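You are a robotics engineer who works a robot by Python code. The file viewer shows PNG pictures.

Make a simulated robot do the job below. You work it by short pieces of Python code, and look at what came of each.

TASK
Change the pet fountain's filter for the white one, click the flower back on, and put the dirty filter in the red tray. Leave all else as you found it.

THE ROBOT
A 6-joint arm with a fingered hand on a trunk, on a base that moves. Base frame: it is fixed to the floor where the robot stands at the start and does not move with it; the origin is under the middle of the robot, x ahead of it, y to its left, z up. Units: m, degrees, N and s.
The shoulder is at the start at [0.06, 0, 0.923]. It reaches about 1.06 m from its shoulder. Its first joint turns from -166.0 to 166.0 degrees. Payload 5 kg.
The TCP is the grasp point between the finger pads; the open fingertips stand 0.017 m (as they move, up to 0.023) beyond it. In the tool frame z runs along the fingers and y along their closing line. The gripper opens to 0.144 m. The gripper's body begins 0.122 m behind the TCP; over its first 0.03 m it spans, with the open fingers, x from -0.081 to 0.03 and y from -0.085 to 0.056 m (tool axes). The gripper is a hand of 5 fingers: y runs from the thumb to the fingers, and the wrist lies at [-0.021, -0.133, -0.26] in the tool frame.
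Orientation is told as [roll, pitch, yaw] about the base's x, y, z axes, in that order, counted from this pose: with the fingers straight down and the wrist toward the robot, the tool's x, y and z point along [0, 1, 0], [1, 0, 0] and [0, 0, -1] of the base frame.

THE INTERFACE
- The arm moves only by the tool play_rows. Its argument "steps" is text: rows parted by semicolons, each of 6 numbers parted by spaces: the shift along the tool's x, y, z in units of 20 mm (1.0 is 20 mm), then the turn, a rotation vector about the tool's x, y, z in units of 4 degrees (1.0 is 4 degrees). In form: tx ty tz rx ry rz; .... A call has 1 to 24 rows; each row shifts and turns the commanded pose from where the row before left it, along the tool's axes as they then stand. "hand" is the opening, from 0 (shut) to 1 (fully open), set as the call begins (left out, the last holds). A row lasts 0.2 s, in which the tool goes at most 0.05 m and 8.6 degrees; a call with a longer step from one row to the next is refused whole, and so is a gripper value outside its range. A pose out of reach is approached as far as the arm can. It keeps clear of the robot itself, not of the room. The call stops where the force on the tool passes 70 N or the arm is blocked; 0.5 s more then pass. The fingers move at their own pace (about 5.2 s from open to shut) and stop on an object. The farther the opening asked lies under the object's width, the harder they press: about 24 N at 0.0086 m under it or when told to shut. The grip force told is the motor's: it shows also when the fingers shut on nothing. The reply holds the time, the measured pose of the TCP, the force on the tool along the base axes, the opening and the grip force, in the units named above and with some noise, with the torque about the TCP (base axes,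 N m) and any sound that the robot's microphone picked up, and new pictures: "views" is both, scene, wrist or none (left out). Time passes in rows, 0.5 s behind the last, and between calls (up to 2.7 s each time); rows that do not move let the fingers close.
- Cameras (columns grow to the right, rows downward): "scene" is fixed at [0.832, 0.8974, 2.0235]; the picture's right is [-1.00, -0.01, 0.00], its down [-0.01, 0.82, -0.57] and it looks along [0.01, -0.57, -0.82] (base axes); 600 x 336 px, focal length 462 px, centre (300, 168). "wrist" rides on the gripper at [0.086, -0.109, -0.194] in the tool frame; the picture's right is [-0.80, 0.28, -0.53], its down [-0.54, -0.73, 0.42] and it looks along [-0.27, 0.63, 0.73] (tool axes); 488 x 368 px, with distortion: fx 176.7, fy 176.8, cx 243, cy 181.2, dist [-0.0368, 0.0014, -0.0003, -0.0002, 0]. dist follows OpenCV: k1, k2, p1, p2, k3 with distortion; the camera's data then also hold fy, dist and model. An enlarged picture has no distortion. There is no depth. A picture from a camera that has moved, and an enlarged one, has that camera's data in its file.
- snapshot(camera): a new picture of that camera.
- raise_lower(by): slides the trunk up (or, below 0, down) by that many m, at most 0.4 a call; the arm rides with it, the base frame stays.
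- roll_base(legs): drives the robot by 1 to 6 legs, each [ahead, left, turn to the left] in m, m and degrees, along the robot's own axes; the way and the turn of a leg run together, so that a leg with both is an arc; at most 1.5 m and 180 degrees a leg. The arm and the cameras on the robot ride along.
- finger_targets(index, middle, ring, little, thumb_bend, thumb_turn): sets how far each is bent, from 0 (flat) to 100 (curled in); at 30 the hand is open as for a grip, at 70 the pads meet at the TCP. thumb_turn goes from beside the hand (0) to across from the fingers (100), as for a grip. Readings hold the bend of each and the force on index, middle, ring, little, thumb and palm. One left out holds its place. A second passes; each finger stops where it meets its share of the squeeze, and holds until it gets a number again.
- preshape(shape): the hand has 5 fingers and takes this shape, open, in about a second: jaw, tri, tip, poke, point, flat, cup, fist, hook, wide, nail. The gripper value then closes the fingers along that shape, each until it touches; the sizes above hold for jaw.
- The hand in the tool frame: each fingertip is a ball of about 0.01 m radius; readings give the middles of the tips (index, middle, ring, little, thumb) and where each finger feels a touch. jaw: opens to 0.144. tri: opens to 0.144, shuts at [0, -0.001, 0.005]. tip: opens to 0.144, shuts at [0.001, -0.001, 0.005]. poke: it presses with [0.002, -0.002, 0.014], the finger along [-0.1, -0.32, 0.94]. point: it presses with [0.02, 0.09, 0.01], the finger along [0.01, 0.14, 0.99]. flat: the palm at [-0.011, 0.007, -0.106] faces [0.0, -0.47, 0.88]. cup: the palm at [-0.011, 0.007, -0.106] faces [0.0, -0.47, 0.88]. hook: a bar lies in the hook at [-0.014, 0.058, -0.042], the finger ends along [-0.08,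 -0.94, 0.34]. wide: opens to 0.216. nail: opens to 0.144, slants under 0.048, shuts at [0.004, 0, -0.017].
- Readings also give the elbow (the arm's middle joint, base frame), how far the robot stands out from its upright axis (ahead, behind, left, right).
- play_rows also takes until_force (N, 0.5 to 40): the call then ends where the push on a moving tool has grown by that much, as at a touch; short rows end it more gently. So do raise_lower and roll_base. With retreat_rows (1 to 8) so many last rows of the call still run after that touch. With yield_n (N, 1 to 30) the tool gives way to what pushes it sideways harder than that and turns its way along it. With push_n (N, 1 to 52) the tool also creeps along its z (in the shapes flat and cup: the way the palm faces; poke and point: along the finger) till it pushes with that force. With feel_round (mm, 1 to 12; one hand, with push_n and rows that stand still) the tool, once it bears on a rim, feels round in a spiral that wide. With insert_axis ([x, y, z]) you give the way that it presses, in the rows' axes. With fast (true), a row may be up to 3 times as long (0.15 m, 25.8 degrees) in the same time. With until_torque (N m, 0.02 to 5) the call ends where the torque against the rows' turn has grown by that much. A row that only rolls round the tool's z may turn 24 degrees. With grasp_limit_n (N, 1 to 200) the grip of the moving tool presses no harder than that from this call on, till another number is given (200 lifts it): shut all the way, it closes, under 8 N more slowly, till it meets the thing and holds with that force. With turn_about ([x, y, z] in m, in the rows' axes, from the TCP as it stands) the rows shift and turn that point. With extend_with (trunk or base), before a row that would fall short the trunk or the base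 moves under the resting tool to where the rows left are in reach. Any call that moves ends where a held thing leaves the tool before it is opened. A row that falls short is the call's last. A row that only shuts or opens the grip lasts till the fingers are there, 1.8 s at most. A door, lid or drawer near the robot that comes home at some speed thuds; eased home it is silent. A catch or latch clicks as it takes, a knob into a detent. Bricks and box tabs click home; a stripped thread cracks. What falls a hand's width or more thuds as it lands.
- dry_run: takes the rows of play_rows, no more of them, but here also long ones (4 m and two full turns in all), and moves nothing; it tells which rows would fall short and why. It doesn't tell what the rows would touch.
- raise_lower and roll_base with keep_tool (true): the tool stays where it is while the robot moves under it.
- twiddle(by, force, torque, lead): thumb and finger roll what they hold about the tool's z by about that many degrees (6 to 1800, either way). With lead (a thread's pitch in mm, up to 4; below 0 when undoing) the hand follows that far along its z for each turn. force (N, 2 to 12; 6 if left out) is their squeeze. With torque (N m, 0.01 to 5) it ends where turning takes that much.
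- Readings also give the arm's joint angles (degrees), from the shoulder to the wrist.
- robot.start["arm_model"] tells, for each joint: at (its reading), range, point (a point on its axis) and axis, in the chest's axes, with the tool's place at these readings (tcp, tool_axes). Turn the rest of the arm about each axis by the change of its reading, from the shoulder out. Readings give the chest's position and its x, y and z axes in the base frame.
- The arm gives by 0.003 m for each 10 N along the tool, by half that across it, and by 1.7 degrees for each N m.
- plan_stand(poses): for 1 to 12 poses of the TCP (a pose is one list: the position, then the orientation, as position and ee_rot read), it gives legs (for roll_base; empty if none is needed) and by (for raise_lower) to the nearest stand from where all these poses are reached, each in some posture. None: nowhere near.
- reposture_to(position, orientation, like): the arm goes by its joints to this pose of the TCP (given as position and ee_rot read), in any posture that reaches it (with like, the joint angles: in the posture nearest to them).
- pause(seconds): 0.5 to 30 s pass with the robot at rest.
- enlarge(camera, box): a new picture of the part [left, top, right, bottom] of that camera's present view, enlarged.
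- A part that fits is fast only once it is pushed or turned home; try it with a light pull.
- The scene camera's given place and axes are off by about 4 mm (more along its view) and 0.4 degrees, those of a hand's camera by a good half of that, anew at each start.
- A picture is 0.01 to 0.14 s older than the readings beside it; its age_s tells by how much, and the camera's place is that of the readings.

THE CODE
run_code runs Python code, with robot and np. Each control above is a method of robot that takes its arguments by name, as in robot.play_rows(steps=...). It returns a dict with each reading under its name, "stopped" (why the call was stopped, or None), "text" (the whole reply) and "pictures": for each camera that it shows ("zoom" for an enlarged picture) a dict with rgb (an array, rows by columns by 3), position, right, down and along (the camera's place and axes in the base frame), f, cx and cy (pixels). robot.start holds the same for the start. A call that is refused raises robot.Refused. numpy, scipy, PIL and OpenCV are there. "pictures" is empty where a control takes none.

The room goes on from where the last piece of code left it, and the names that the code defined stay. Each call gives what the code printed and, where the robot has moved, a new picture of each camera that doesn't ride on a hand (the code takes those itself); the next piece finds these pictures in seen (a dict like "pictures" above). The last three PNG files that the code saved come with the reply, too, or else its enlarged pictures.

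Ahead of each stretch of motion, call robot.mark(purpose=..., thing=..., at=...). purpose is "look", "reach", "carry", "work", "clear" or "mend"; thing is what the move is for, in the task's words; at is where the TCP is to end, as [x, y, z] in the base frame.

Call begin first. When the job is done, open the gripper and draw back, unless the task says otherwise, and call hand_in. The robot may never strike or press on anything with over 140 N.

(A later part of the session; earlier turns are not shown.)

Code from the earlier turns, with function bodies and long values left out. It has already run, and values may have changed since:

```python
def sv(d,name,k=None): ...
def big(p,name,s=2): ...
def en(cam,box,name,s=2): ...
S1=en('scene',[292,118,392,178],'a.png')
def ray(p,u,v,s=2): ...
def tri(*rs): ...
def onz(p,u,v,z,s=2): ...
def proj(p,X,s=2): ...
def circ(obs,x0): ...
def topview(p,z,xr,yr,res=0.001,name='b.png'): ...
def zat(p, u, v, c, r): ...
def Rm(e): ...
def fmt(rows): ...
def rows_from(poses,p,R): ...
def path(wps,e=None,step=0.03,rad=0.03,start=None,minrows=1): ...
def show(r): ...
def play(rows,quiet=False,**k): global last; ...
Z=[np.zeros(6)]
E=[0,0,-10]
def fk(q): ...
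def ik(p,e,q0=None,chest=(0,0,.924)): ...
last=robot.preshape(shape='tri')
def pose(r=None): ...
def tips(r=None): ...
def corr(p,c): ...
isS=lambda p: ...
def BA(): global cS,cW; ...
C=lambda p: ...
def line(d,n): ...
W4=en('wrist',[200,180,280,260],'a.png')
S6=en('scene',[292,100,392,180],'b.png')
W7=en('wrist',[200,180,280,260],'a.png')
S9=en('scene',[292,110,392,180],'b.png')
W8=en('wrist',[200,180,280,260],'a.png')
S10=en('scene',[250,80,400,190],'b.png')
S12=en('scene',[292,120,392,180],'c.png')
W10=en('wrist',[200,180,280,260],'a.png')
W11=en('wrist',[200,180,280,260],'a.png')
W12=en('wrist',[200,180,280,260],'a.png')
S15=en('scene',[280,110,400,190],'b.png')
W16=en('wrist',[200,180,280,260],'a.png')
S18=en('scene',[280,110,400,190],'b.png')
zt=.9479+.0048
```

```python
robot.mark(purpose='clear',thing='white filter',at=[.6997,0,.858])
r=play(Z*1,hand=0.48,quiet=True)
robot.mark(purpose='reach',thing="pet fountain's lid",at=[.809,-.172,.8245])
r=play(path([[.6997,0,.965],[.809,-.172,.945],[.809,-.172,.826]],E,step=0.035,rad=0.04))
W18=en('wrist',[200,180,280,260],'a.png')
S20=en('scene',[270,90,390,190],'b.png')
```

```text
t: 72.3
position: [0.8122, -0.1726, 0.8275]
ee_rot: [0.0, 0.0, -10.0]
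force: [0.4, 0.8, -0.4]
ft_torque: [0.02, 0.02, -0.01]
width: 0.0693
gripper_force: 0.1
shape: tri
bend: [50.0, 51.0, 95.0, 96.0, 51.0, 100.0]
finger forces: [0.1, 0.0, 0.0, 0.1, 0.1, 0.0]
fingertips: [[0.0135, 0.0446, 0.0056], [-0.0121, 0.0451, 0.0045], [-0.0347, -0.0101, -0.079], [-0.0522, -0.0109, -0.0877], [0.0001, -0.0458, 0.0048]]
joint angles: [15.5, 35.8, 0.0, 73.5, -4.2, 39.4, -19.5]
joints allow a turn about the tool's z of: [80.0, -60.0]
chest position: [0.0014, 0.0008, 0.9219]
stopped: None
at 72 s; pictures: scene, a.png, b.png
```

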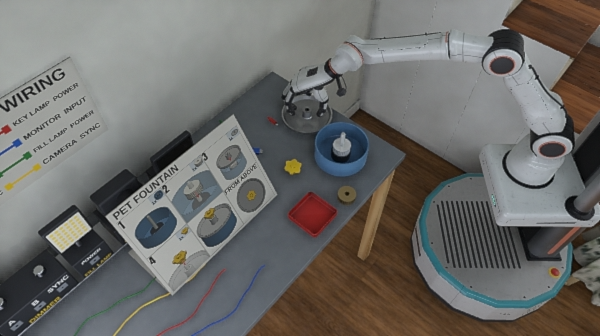

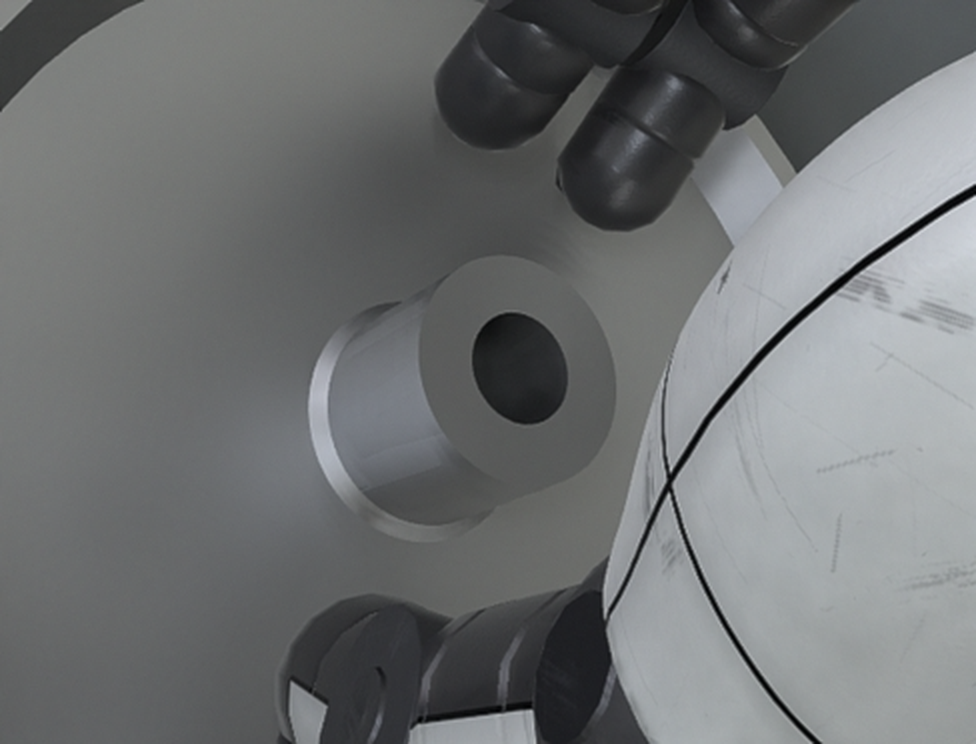

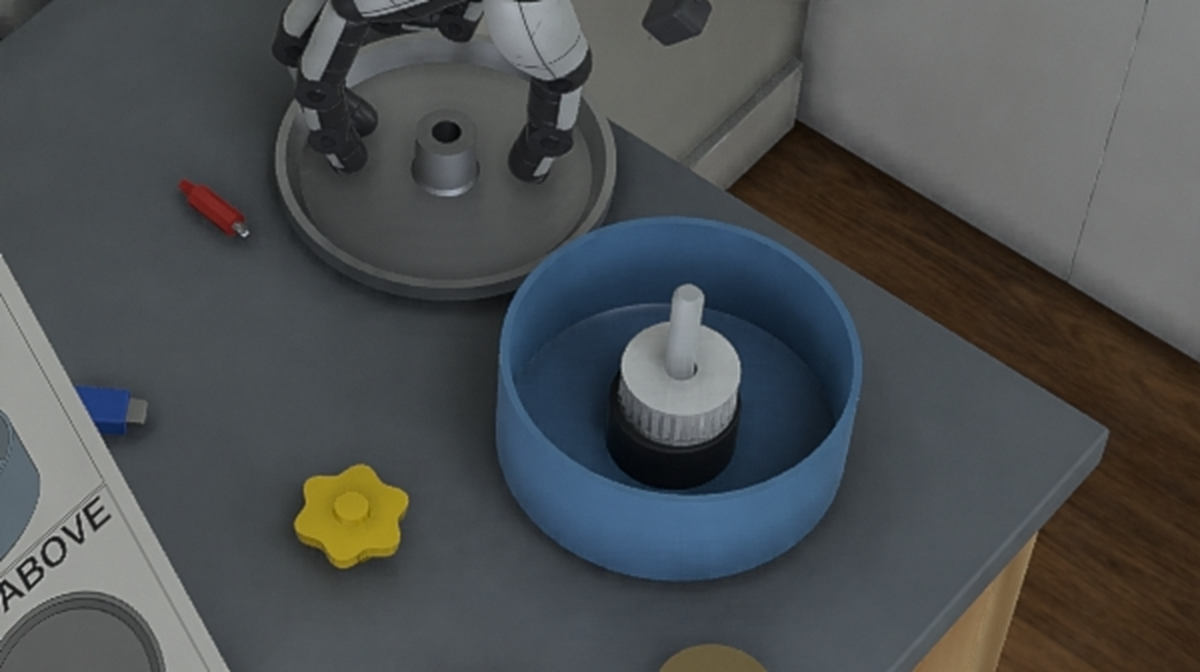

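```python
r=play(line([-.0028,.0005,-.0025],1)+Z*9,hand=0.0,grasp_limit_n=20)
G_lid2=dict(last)
W19=en('wrist',[200,180,280,260],'a.png')
```

```text
t: 74.8
position: [0.8095, -0.1722, 0.8254]
ee_rot: [0.0, -0.1, -10.0]
force: [0.4, 0.2, 0.8]
mean force: [0.22, 0.02, 0.09]
ft_torque: [-0.01, 0.0, 0.02]
width: 0.0213
gripper_force: 14.4
shape: tri
bend: [65.0, 65.0, 99.0, 100.0, 63.0, 100.0]
finger forces: [7.0, 5.7, 0.0, 0.0, 13.0, 0.0]
fingertips: [[0.0137, 0.017, 0.0056], [-0.0134, 0.02, 0.0053], [-0.0358, -0.0102, -0.0862], [-0.0514, -0.0107, -0.0946], [0.0001, -0.0243, 0.0044]]
touch: [[0.0081, 0.0132, 0.005], [-0.0096, 0.0137, 0.0059], -, -, [-0.0005, -0.0154, 0.0039]]
joint angles: [15.5, 35.3, 0.0, 74.6, -3.8, 38.6, -19.4]
joints allow a turn about the tool's z of: [80.0, -60.0]
chest position: [0.0015, 0.0008, 0.9219]
stopped: None
at 75 s; pictures: scene, a.png
```

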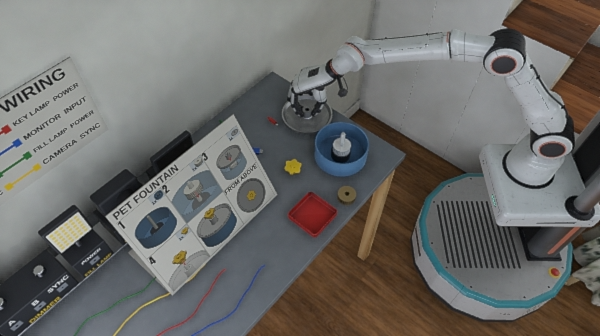

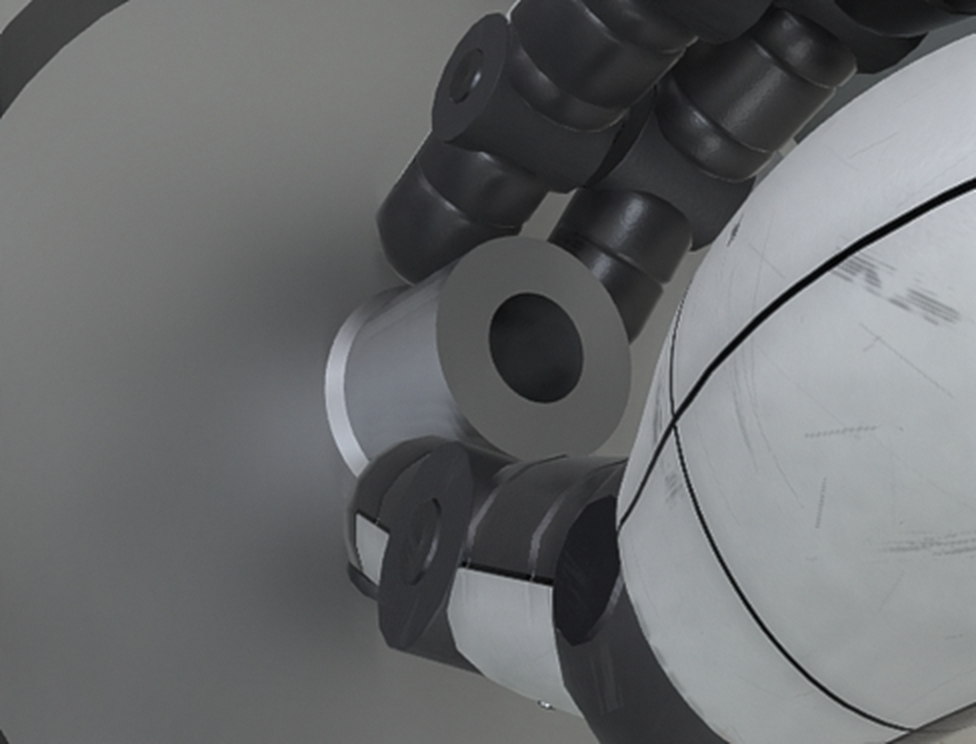

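```python
robot.mark(purpose='carry',thing="pet fountain's lid",at=[.6997,.0005,.892])
r=play(path([[.8095,-.1722,.968],[.6997,.0008,.975],[.6997,.0008,.953]],E,step=0.03,rad=0.045))
W20=en('wrist',[200,180,280,260],'a.png')
S21=en('scene',[280,100,400,180],'b.png')
```

```text
t: 78.5
position: [0.6978, 0.0015, 0.9532]
ee_rot: [-0.1, 0.0, -10.0]
force: [-0.6, 0.4, -2.4]
ft_torque: [0.0, -0.03, 0.0]
width: 0.0203
gripper_force: 19.9
shape: tri
bend: [65.0, 65.0, 100.0, 100.0, 63.0, 100.0]
finger forces: [10.3, 9.5, 0.0, 0.1, 19.1, 0.1]
fingertips: [[0.0137, 0.017, 0.0056], [-0.0124, 0.0198, 0.0073], [-0.0365, -0.0053, -0.0939], [-0.0535, -0.0081, -0.1001], [-0.0006, -0.0226, 0.0044]]
touch: [[0.0079, 0.0123, 0.0059], [-0.0082, 0.0135, 0.0054], -, -, [0.0006, -0.0153, 0.0042]]
joint angles: [-0.4, 8.9, 0.0, 94.0, -22.0, 47.6, 3.0]
joints allow a turn about the tool's z of: [100.0, -110.0]
chest position: [0.001, 0.0013, 0.9219]
stopped: None
at 78 s; pictures: scene, a.png, b.png
```

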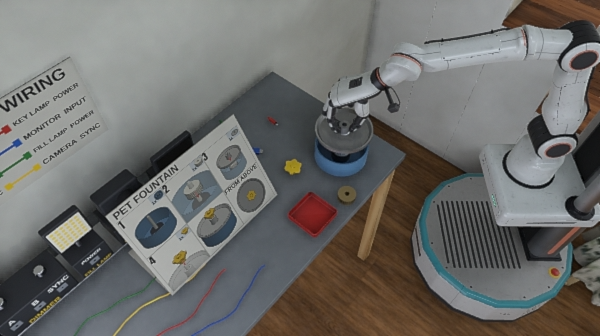

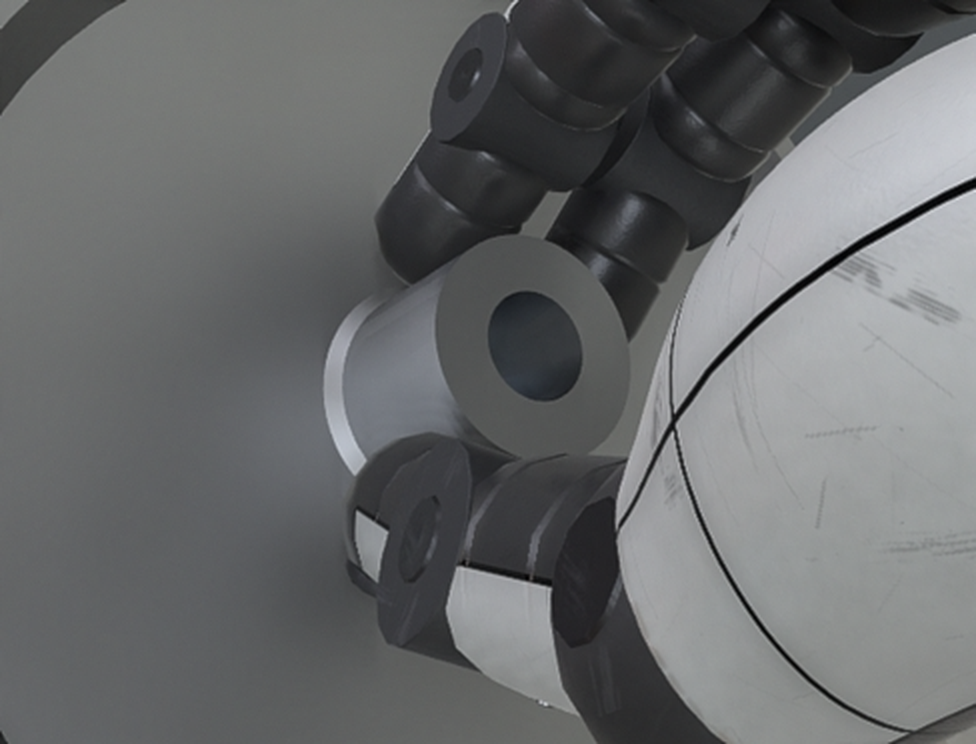

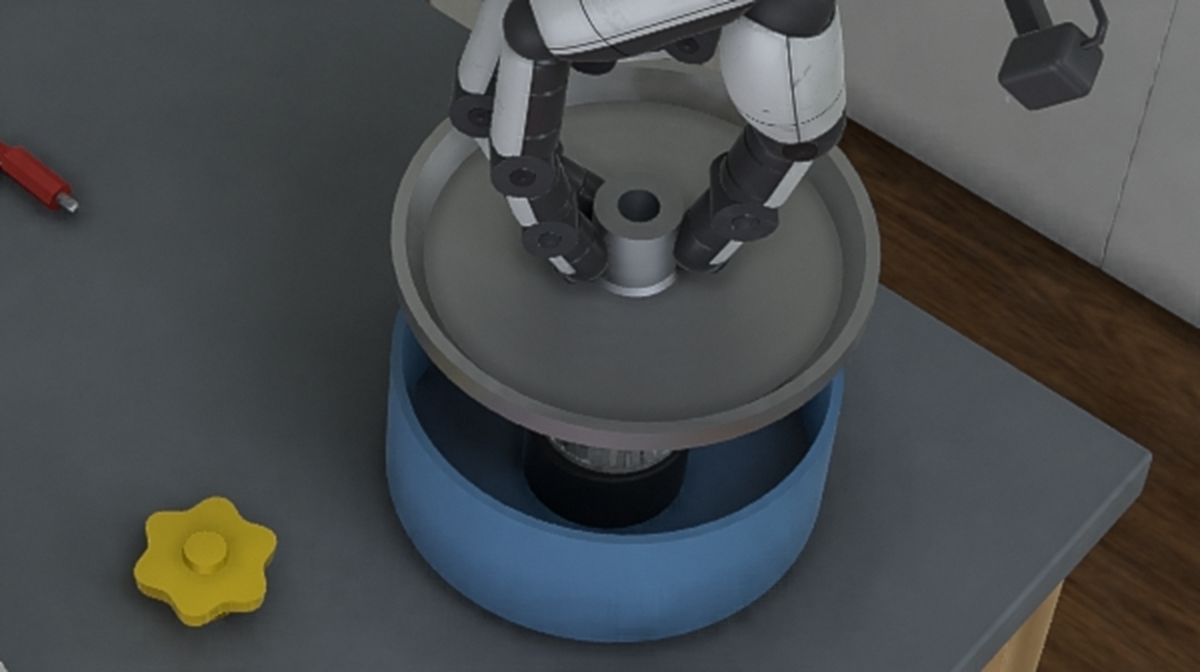

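```python
zt=.9532+.008
print('scene hole',onz(C(S21),639,205,zt),'wrist',onz(C(W20),535,346,zt))
print('ref: lifted',onz(C(S10),719,256,.9638+.009),onz(C(W8),530,339,.9638+.009),'seated',onz(C(S9),604,259,.8999),onz(C(W7),532,341,.8999))
```

```text
scene hole [ 0.6986 -0.001   0.9612] wrist [0.699  0.0013 0.9612]
ref: lifted [ 0.7001 -0.0009  0.9728] [0.7017 0.002  0.9728] seated [ 0.7001 -0.0017  0.8999] [0.7002 0.0009 0.8999]
at 78 s; pictures: none, as the robot has not moved
```

```python
robot.mark(purpose='carry',thing="pet fountain's lid",at=[.6988,.0015,.892])
r=play(line([.001,0,-.004],1)+line([0,0,-.012],4)+line([0,0,-.04],9)+line([0,0,-.012],5),until_force=6)
W21=en('wrist',[200,180,280,260],'a.png')
S22=en('scene',[292,110,392,180],'b.png')
```

```text
t: 82.9
position: [0.6984, 0.0011, 0.891]
ee_rot: [0.0, -0.1, -10.0]
force: [0.3, -1.3, 0.0]
ft_torque: [0.03, -0.01, 0.0]
width: 0.021
gripper_force: 19.7
shape: tri
bend: [65.0, 65.0, 100.0, 100.0, 63.0, 100.0]
finger forces: [10.6, 10.4, 0.0, 0.1, 19.1, 0.0]
fingertips: [[0.0137, 0.017, 0.0056], [-0.0127, 0.0197, 0.0052], [-0.0365, -0.0053, -0.0939], [-0.0535, -0.0081, -0.1001], [-0.0006, -0.0226, 0.0044]]
touch: [[0.0079, 0.0121, 0.0061], [-0.0076, 0.0136, 0.0055], -, -, [0.001, -0.0149, 0.0043]]
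joint angles: [-0.4, 11.0, 0.0, 100.1, -21.3, 38.0, 8.3]
joints allow a turn about the tool's z of: [120.0, -120.0]
chest position: [0.001, 0.0012, 0.9219]
stopped in row 19: the force on the tool changed by as much as was asked; the commanded pose now lies on the row's line, as far along as the tool got
stopped: stopped in row 19: the force on the tool changed by as much as was asked; the commanded pose now lies on the row's line, as far along as the tool got
at 83 s; pictures: scene, a.png, b.png
```

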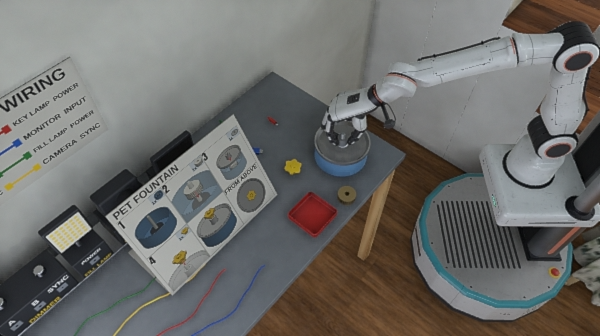

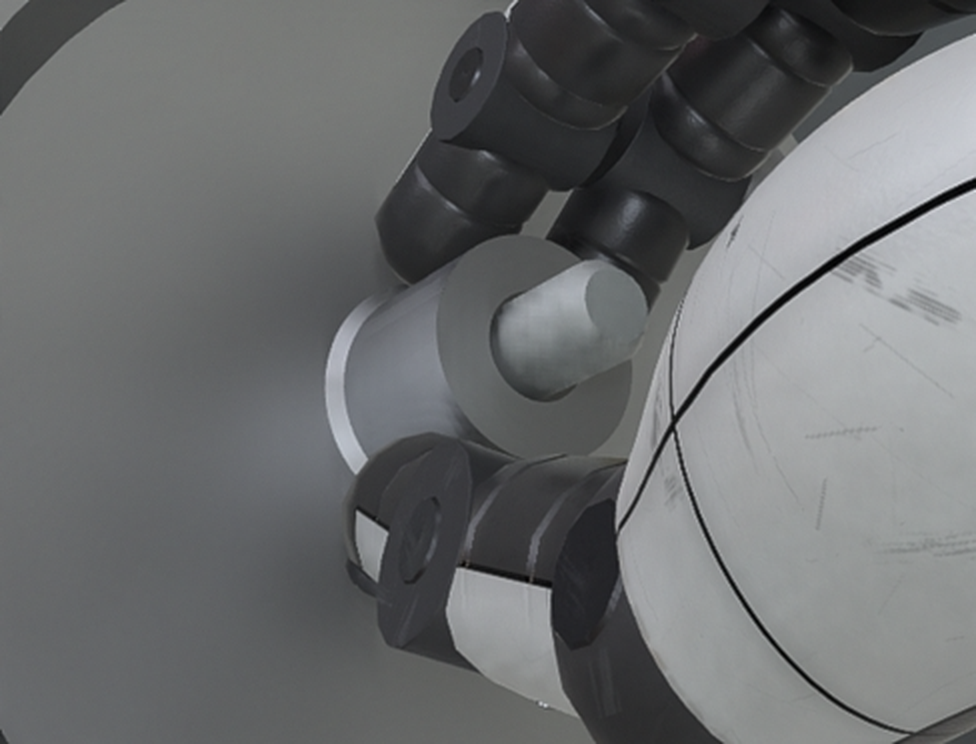

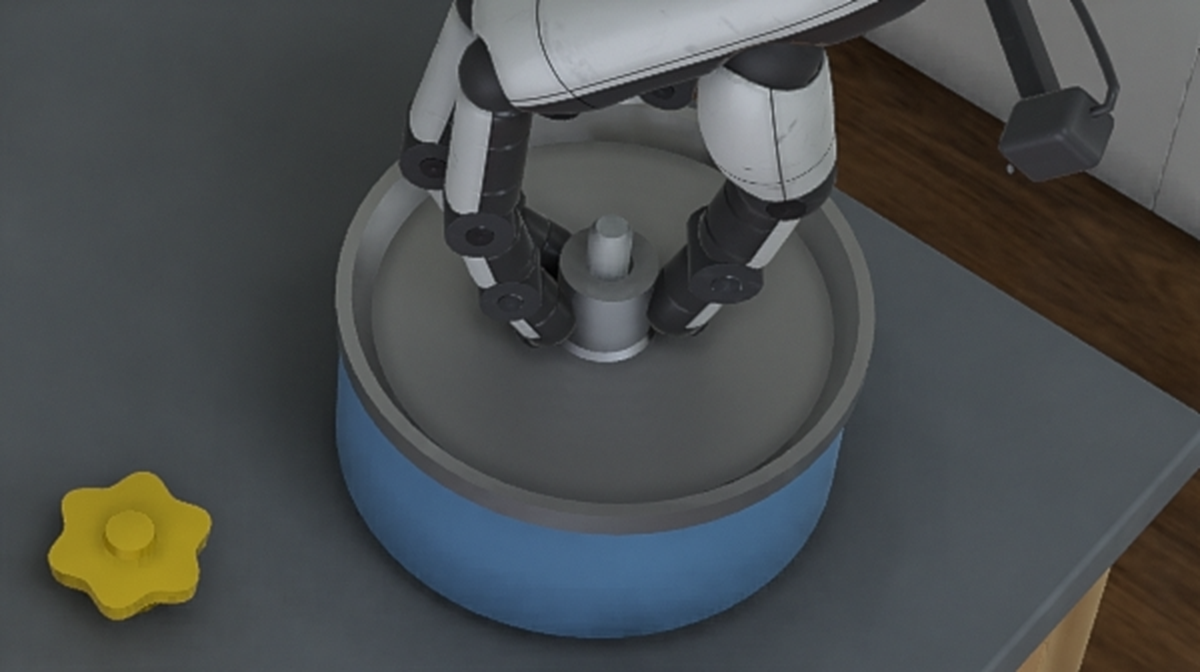

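```python
robot.mark(purpose='clear',thing="pet fountain's lid",at=[.6984,.001,.891])
r=play(Z*1,hand=0.47,quiet=True)
robot.mark(purpose='reach',thing='flower',at=[.8532,.06,.8275])
r=play(path([[.6984,.001,.965],[.8525,.06,.955],[.8525,.06,.829]],E,step=0.035,rad=0.04))
W22=en('wrist',[200,180,280,260],'a.png')
S23=en('scene',[260,110,380,200],'b.png')
```

```text
t: 87.9
position: [0.853, 0.0599, 0.8259]
ee_rot: [0.0, 0.0, -10.0]
force: [-0.1, -0.4, 0.0]
ft_torque: [0.03, -0.01, -0.01]
width: 0.0671
gripper_force: 0.0
shape: tri
bend: [51.0, 51.0, 95.0, 96.0, 51.0, 100.0]
finger forces: [0.1, 0.1, 0.0, 0.0, 0.0, 0.1]
fingertips: [[0.0117, 0.0427, 0.006], [-0.0119, 0.0441, 0.0059], [-0.035, -0.0102, -0.0784], [-0.0519, -0.0112, -0.0876], [0.0001, -0.0445, 0.0044]]
joint angles: [-5.4, 39.5, 0.0, 67.5, -26.5, 44.0, 13.0]
joints allow a turn about the tool's z of: [60.0, -70.0]
chest position: [0.0016, 0.0014, 0.9219]
stopped: None
at 88 s; pictures: scene, a.png, b.png
```

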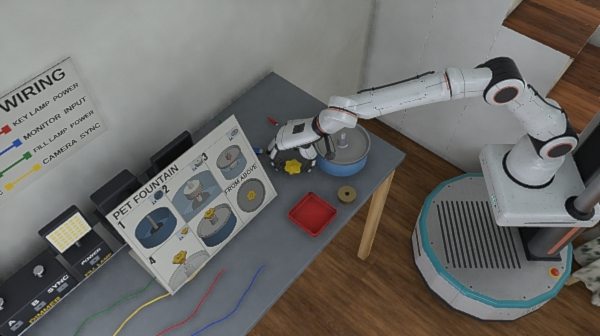

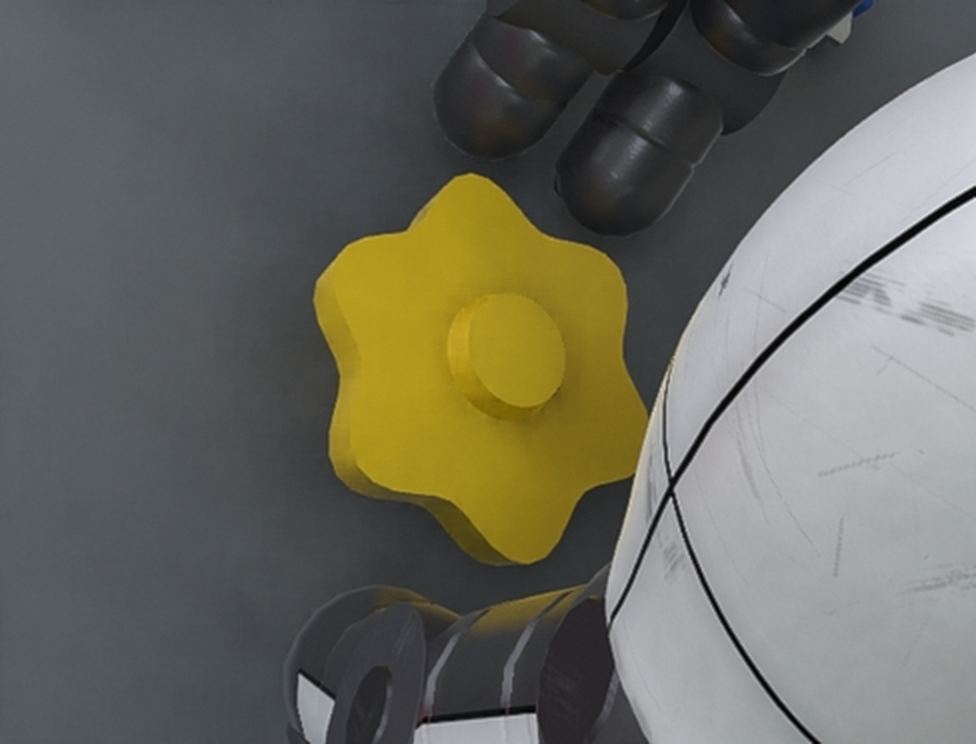

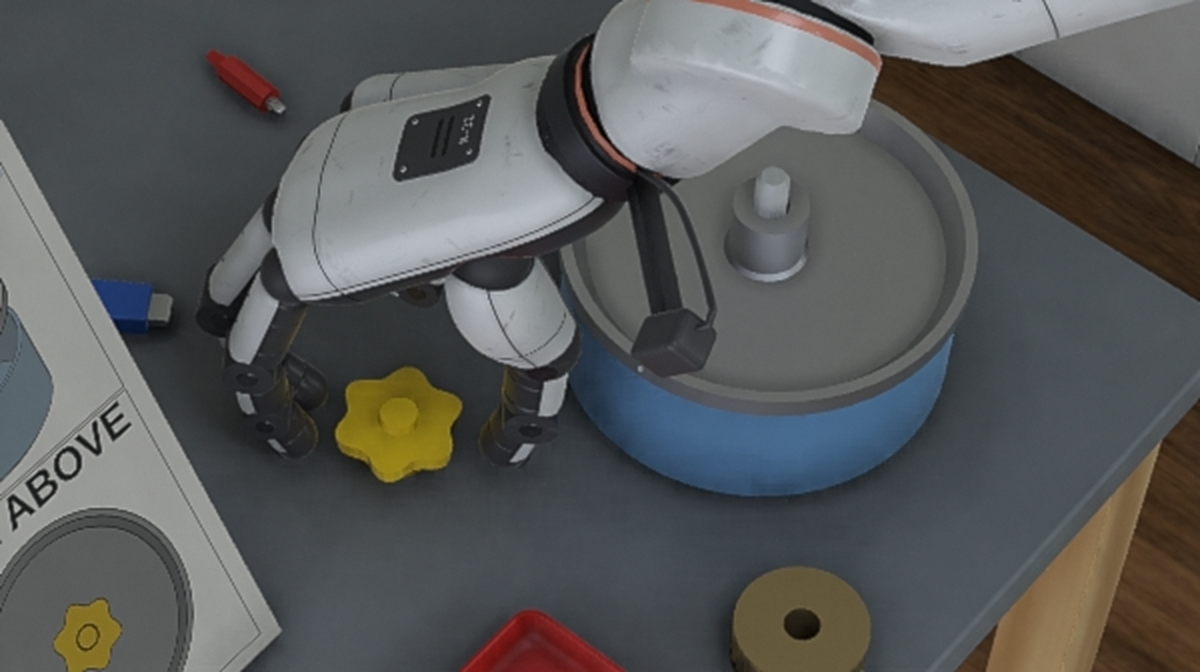

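```python
r=play(line([0,0,.0015],1)+Z*6,hand=0.0,grasp_limit_n=24)
G_fl2=dict(last)
assert r['finger forces'][0]>3 and r['finger forces'][1]>3 and .04<r['width']<.047
robot.mark(purpose='carry',thing='flower',at=[.7,0,.931])
r=play(path([[.853,.06,.968],[.7,0,.975],[.7,0,.955]],E,step=0.032,rad=0.045))
W23=en('wrist',[200,180,280,260],'a.png')
S24=en('scene',[292,100,392,180],'b.png')
```

```text
t: 89.8
position: [0.8535, 0.0612, 0.8291]
ee_rot: [0.0, 0.0, -10.0]
force: [0.0, -0.5, 0.5]
mean force: [-0.28, 0.06, -0.16]
ft_torque: [-0.03, -0.01, 0.0]
width: 0.042
gripper_force: 23.8
shape: tri
bend: [59.0, 59.0, 99.0, 100.0, 57.0, 100.0]
finger forces: [11.3, 10.7, 0.1, 0.0, 22.4, 0.1]
fingertips: [[0.0123, 0.0287, 0.0057], [-0.013, 0.0302, 0.0052], [-0.0355, -0.0094, -0.0869], [-0.0507, -0.0107, -0.0953], [-0.001, -0.0341, 0.004]]
touch: [[0.0104, 0.0219, 0.0063], [-0.0115, 0.0225, 0.0052], -, -, [-0.0009, -0.0262, 0.0039]]
joint angles: [-5.5, 39.4, 0.0, 67.5, -26.6, 44.1, 13.0]
joints allow a turn about the tool's z of: [60.0, -70.0]
chest position: [0.0016, 0.0014, 0.9219]
stopped: None

t: 92.9
position: [0.7004, -0.0016, 0.9564]
ee_rot: [0.0, 0.1, -10.0]
force: [0.2, -0.6, -1.0]
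ft_torque: [0.02, 0.0, -0.02]
width: 0.042
gripper_force: 23.8
shape: tri
bend: [59.0, 59.0, 100.0, 100.0, 57.0, 100.0]
finger forces: [11.3, 10.7, 0.0, 0.1, 22.2, 0.0]
fingertips: [[0.0123, 0.0287, 0.0057], [-0.013, 0.0302, 0.0052], [-0.0349, -0.007, -0.093], [-0.0518, -0.007, -0.0998], [-0.001, -0.0341, 0.004]]
touch: [[0.0113, 0.0224, 0.0061], [-0.0108, 0.0225, 0.0049], -, -, [-0.0007, -0.0263, 0.0035]]
joint angles: [0.0, 9.1, 0.0, 93.1, -21.6, 48.4, 2.0]
joints allow a turn about the tool's z of: [100.0, -110.0]
chest position: [0.001, 0.0013, 0.9219]
stopped: None
at 93 s; pictures: scene, a.png, b.png
```

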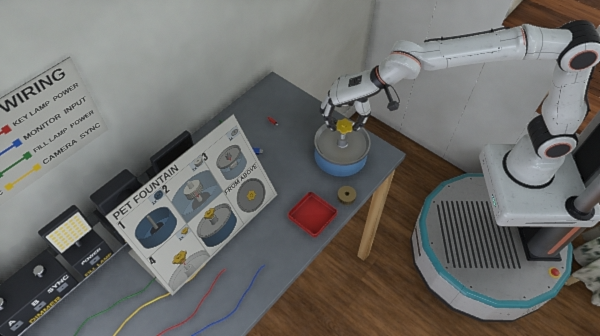

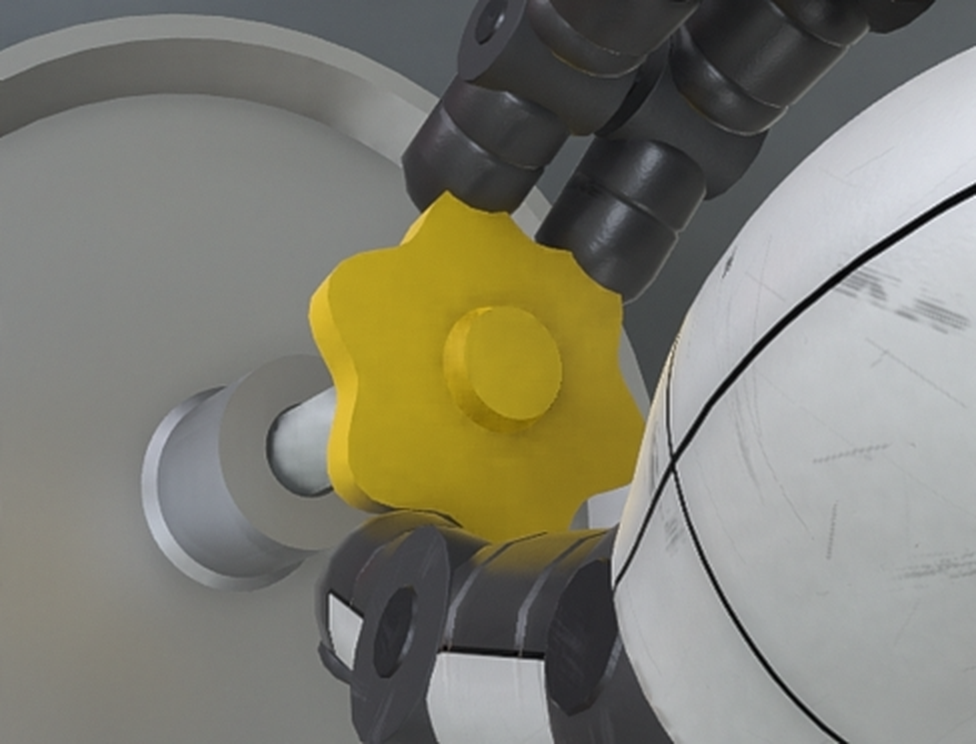

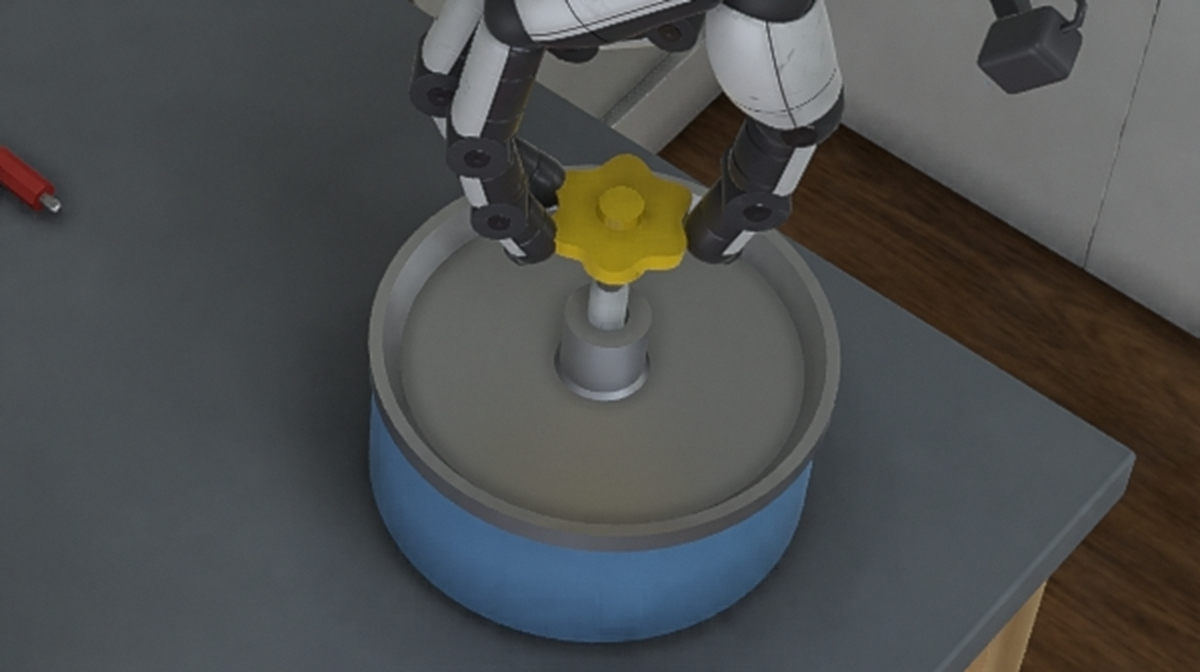

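```python
print('now scene',onz(C(S24),621,204,.9611),'seated',onz(C(S1),618,134,.936),'lifted',onz(C(S6),620,207,.9618))
print('now wrist',onz(C(W23),515,362,.9611),'tube',onz(C(W23),307,449,.8999))
print('then wrist',onz(C(W4),514,354,.9618),'tube',onz(C(W4),313,452,.8999))
```

```text
now scene [ 0.699  -0.0015  0.9611] seated [ 0.6996 -0.0002  0.936 ] lifted [0.6995 0.0005 0.9618]
now wrist [ 0.6987 -0.0006  0.9611] tube [0.6995 0.0018 0.8999]
then wrist [0.7005 0.0005 0.9618] tube [0.7009 0.0008 0.8999]
at 93 s; pictures: none, as the robot has not moved
```

```python
robot.mark(purpose='work',thing='flower',at=[.701,0,.931])
r=play(line([.0005,.0014,-.004],1)+line([0,0,-.018],6)+line([0,0,-.009],5),until_force=15)
W24=en('wrist',[200,180,280,260],'a.png')
S25=en('scene',[292,100,392,160],'b.png')
```

```text
t: 95.6
position: [0.7, -0.0005, 0.9322]
ee_rot: [0.0, -0.1, -9.9]
force: [-1.1, -0.8, 10.7]
ft_torque: [0.01, 0.06, 0.04]
width: 0.0416
gripper_force: 23.9
shape: tri
bend: [59.0, 59.0, 100.0, 100.0, 57.0, 100.0]
finger forces: [11.8, 11.5, 0.1, 0.0, 23.9, 0.0]
fingertips: [[0.0131, 0.0294, 0.0059], [-0.013, 0.0302, 0.0052], [-0.035, -0.0061, -0.0938], [-0.0518, -0.007, -0.0998], [-0.001, -0.0341, 0.004]]
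touch: [[0.0109, 0.022, 0.0058], [-0.0106, 0.0232, 0.005], -, -, [-0.0014, -0.0262, 0.0042]]
joint angles: [-0.3, 9.8, 0.0, 95.9, -21.5, 44.2, 4.6]
joints allow a turn about the tool's z of: [110.0, -120.0]
chest position: [0.0016, 0.0007, 0.9237]
heard: snap
stopped: None
at 96 s; pictures: scene, a.png, b.png
```

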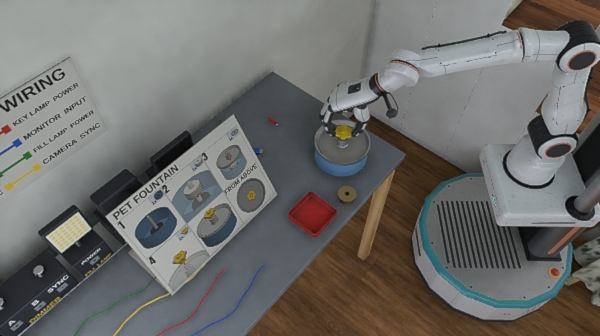

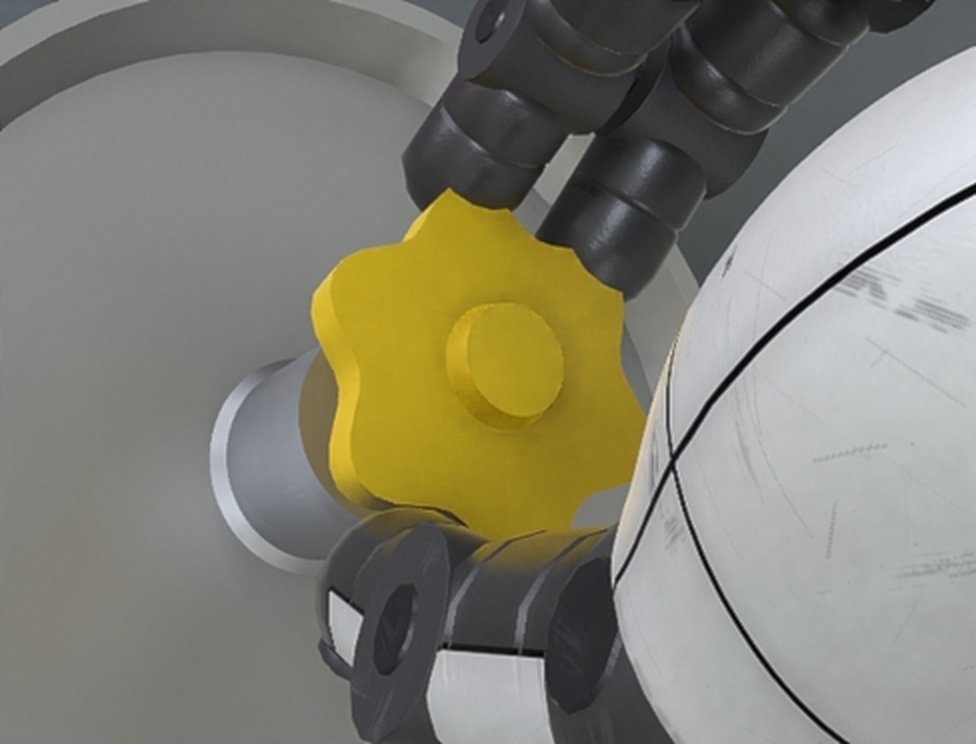

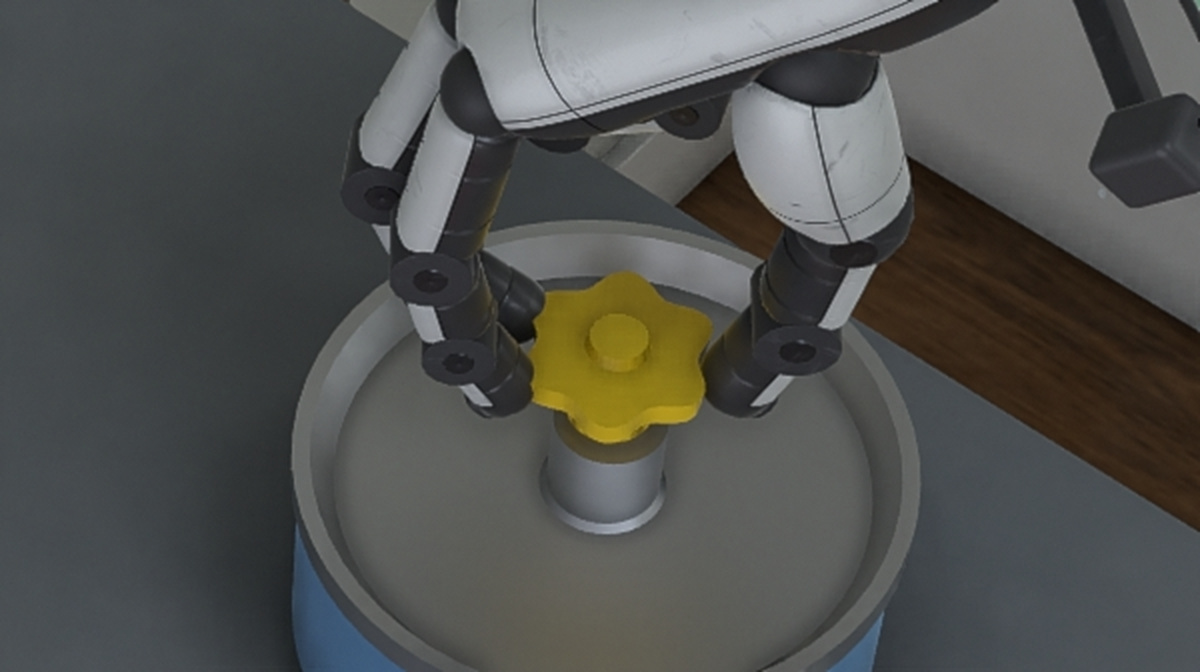

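```python
robot.mark(purpose='work',thing='flower',at=[.7,-.0005,.933])
r=play(line([0,0,.0045],8)+Z*3,until_force=13.5)
S26=en('scene',[292,100,392,160],'b.png')
```

```text
t: 98.0
position: [0.7, -0.0008, 0.9326]
ee_rot: [0.0, 0.2, -9.8]
force: [-0.2, 2.3, 2.3]
mean force: [0.45, 1.77, 2.02]
ft_torque: [0.02, -0.02, 0.06]
width: 0.0417
gripper_force: 23.4
shape: tri
bend: [59.0, 59.0, 100.0, 100.0, 57.0, 100.0]
finger forces: [12.1, 10.5, 0.0, 0.0, 22.8, 0.0]
fingertips: [[0.0131, 0.0294, 0.0059], [-0.013, 0.0302, 0.0052], [-0.035, -0.0061, -0.0938], [-0.0518, -0.007, -0.0998], [-0.001, -0.0341, 0.004]]
touch: [[0.0108, 0.0231, 0.0056], [-0.0111, 0.0231, 0.0054], -, -, [-0.0012, -0.0254, 0.0045]]
joint angles: [-0.2, 9.9, 0.0, 95.6, -21.3, 44.7, 4.1]
joints allow a turn about the tool's z of: [110.0, -120.0]
chest position: [0.002, 0.0009, 0.9235]
stopped: None
at 98 s; pictures: scene, b.png
```

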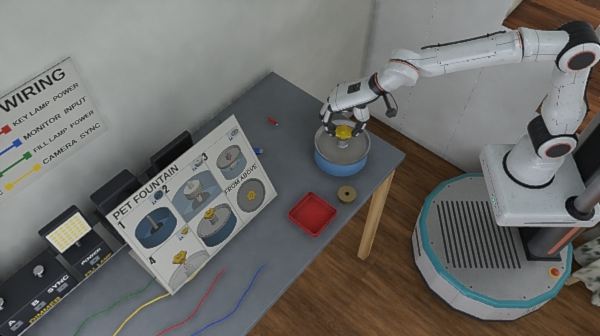

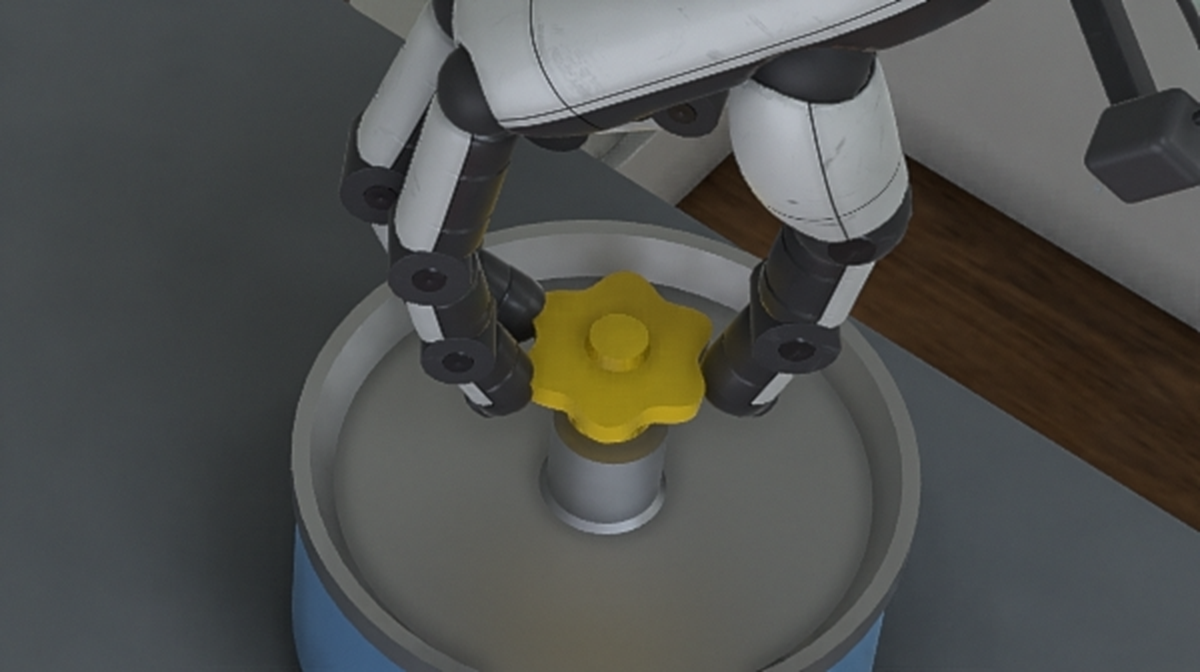

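```python
r=play(line([0,.0004,.0023],4)+Z*3,until_force=5.5)
S26=en('scene',[292,100,392,160],'b.png')
```

```text
t: 99.6
position: [0.7, -0.0007, 0.9327]
ee_rot: [0.0, 0.2, -9.8]
force: [-0.2, 0.4, 0.0]
mean force: [0.43, -0.26, 0.4]
ft_torque: [0.05, -0.01, 0.04]
width: 0.0417
gripper_force: 23.7
shape: tri
bend: [59.0, 59.0, 100.0, 100.0, 57.0, 100.0]
finger forces: [11.7, 10.6, 0.0, 0.0, 22.2, 0.1]
fingertips: [[0.0131, 0.0294, 0.0059], [-0.013, 0.0302, 0.0052], [-0.035, -0.0061, -0.0938], [-0.0518, -0.007, -0.0998], [-0.001, -0.0341, 0.004]]
touch: [[0.0112, 0.0227, 0.0062], [-0.0122, 0.0224, 0.0048], -, -, [-0.0011, -0.0261, 0.0041]]
joint angles: [-0.2, 9.9, 0.0, 95.6, -21.4, 44.8, 4.2]
joints allow a turn about the tool's z of: [110.0, -120.0]
chest position: [0.0021, 0.0007, 0.9235]
stopped: None
at 100 s; pictures: scene, b.png
```

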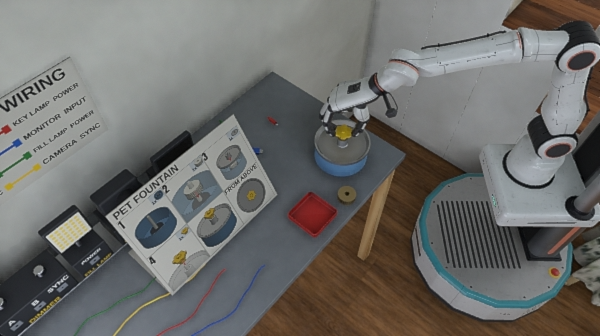

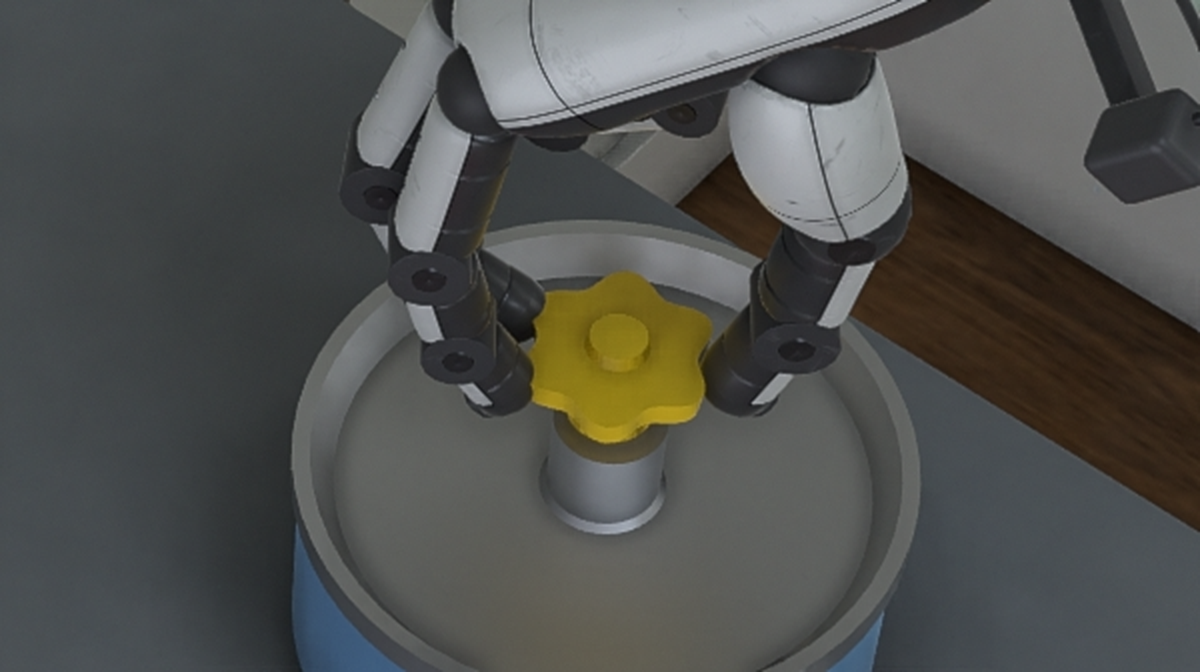

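```python
r=play(line([0,0,.002],4)+Z*3,until_force=2.8)
S26=en('scene',[292,100,392,160],'b.png')
```

```text
t: 101.2
position: [0.6996, 0.0005, 0.9316]
ee_rot: [0.0, 0.2, -9.8]
force: [-0.3, 1.8, -1.3]
ft_torque: [0.02, 0.02, 0.04]
width: 0.041
gripper_force: 24.0
shape: tri
bend: [59.0, 59.0, 100.0, 100.0, 57.0, 100.0]
finger forces: [11.5, 10.3, 0.0, 0.1, 22.7, 0.0]
fingertips: [[0.0131, 0.0294, 0.0059], [-0.013, 0.0302, 0.0052], [-0.035, -0.0061, -0.0938], [-0.0518, -0.007, -0.0998], [-0.001, -0.0341, 0.004]]
touch: [[0.011, 0.0214, 0.0062], [-0.0106, 0.0227, 0.0053], -, -, [-0.0012, -0.0259, 0.0035]]
joint angles: [-0.2, 9.9, 0.0, 95.6, -21.3, 44.8, 4.1]
joints allow a turn about the tool's z of: [110.0, -120.0]
chest position: [0.0021, 0.0009, 0.9236]
stopped in row 5: the force on the tool changed by as much as was asked; the commanded pose now lies on the row's line, as far along as the tool got
stopped: stopped in row 5: the force on the tool changed by as much as was asked; the commanded pose now lies on the row's line, as far along as the tool got
at 101 s; pictures: scene, b.png
```

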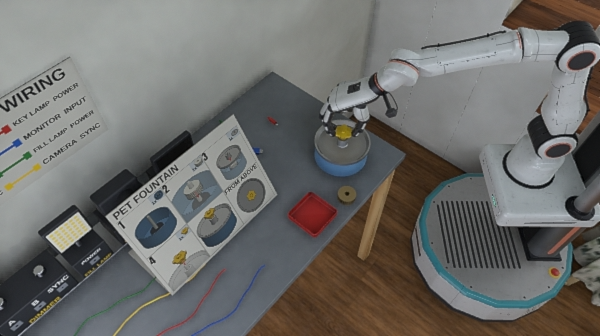

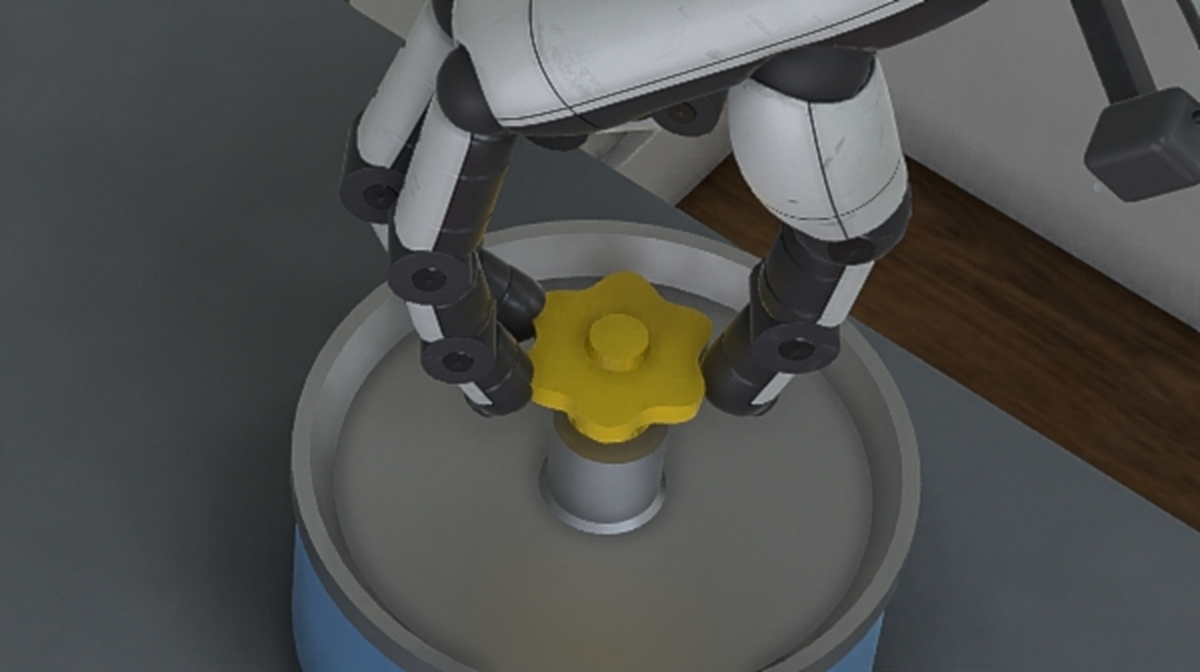

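```python
robot.mark(purpose='clear',thing='flower',at=[.7,0,.932])
r=play(Z*1,hand=0.5,quiet=True); print([l for l in r['text'].split('\n') if 'heard' in l or 'width' in l])
robot.mark(purpose='reach',thing='dirty filter',at=[.688,.157,.82])
r=play(path([[.6996,.0005,.975],[.6875,.157,.96],[.6875,.157,.824]],E,step=0.035,rad=0.04))
W25=en('wrist',[200,180,280,260],'a.png')
S27=en('scene',[270,120,400,240],'b.png')
W26=en('wrist',[120,90,290,230],'c.png')
```

```text
['width: 0.0719']
t: 105.9
position: [0.6872, 0.1586, 0.8261]
ee_rot: [-0.3, 0.0, -10.0]
force: [-0.3, 0.1, 5.1]
ft_torque: [-0.29, -0.06, 0.0]
width: 0.0719
gripper_force: 0.1
shape: tri
bend: [50.0, 50.0, 95.0, 96.0, 50.0, 100.0]
finger forces: [0.0, 0.0, 0.1, 3.3, 0.0, 0.0]
fingertips: [[0.0131, 0.0454, 0.0064], [-0.0113, 0.0456, 0.006], [-0.0352, -0.01, -0.0789], [-0.0509, -0.0118, -0.0878], [-0.0004, -0.0483, 0.0044]]
touch: [-, -, -, [-0.0688, 0.0235, -0.0553], -]
joint angles: [-18.2, 16.7, 0.0, 102.1, -42.5, 37.1, 42.3]
joints allow a turn about the tool's z of: [110.0, -10.0]
chest position: [0.0019, 0.0012, 0.9237]
stopped: None
at 106 s; pictures: scene, a.png, b.png, c.png
```

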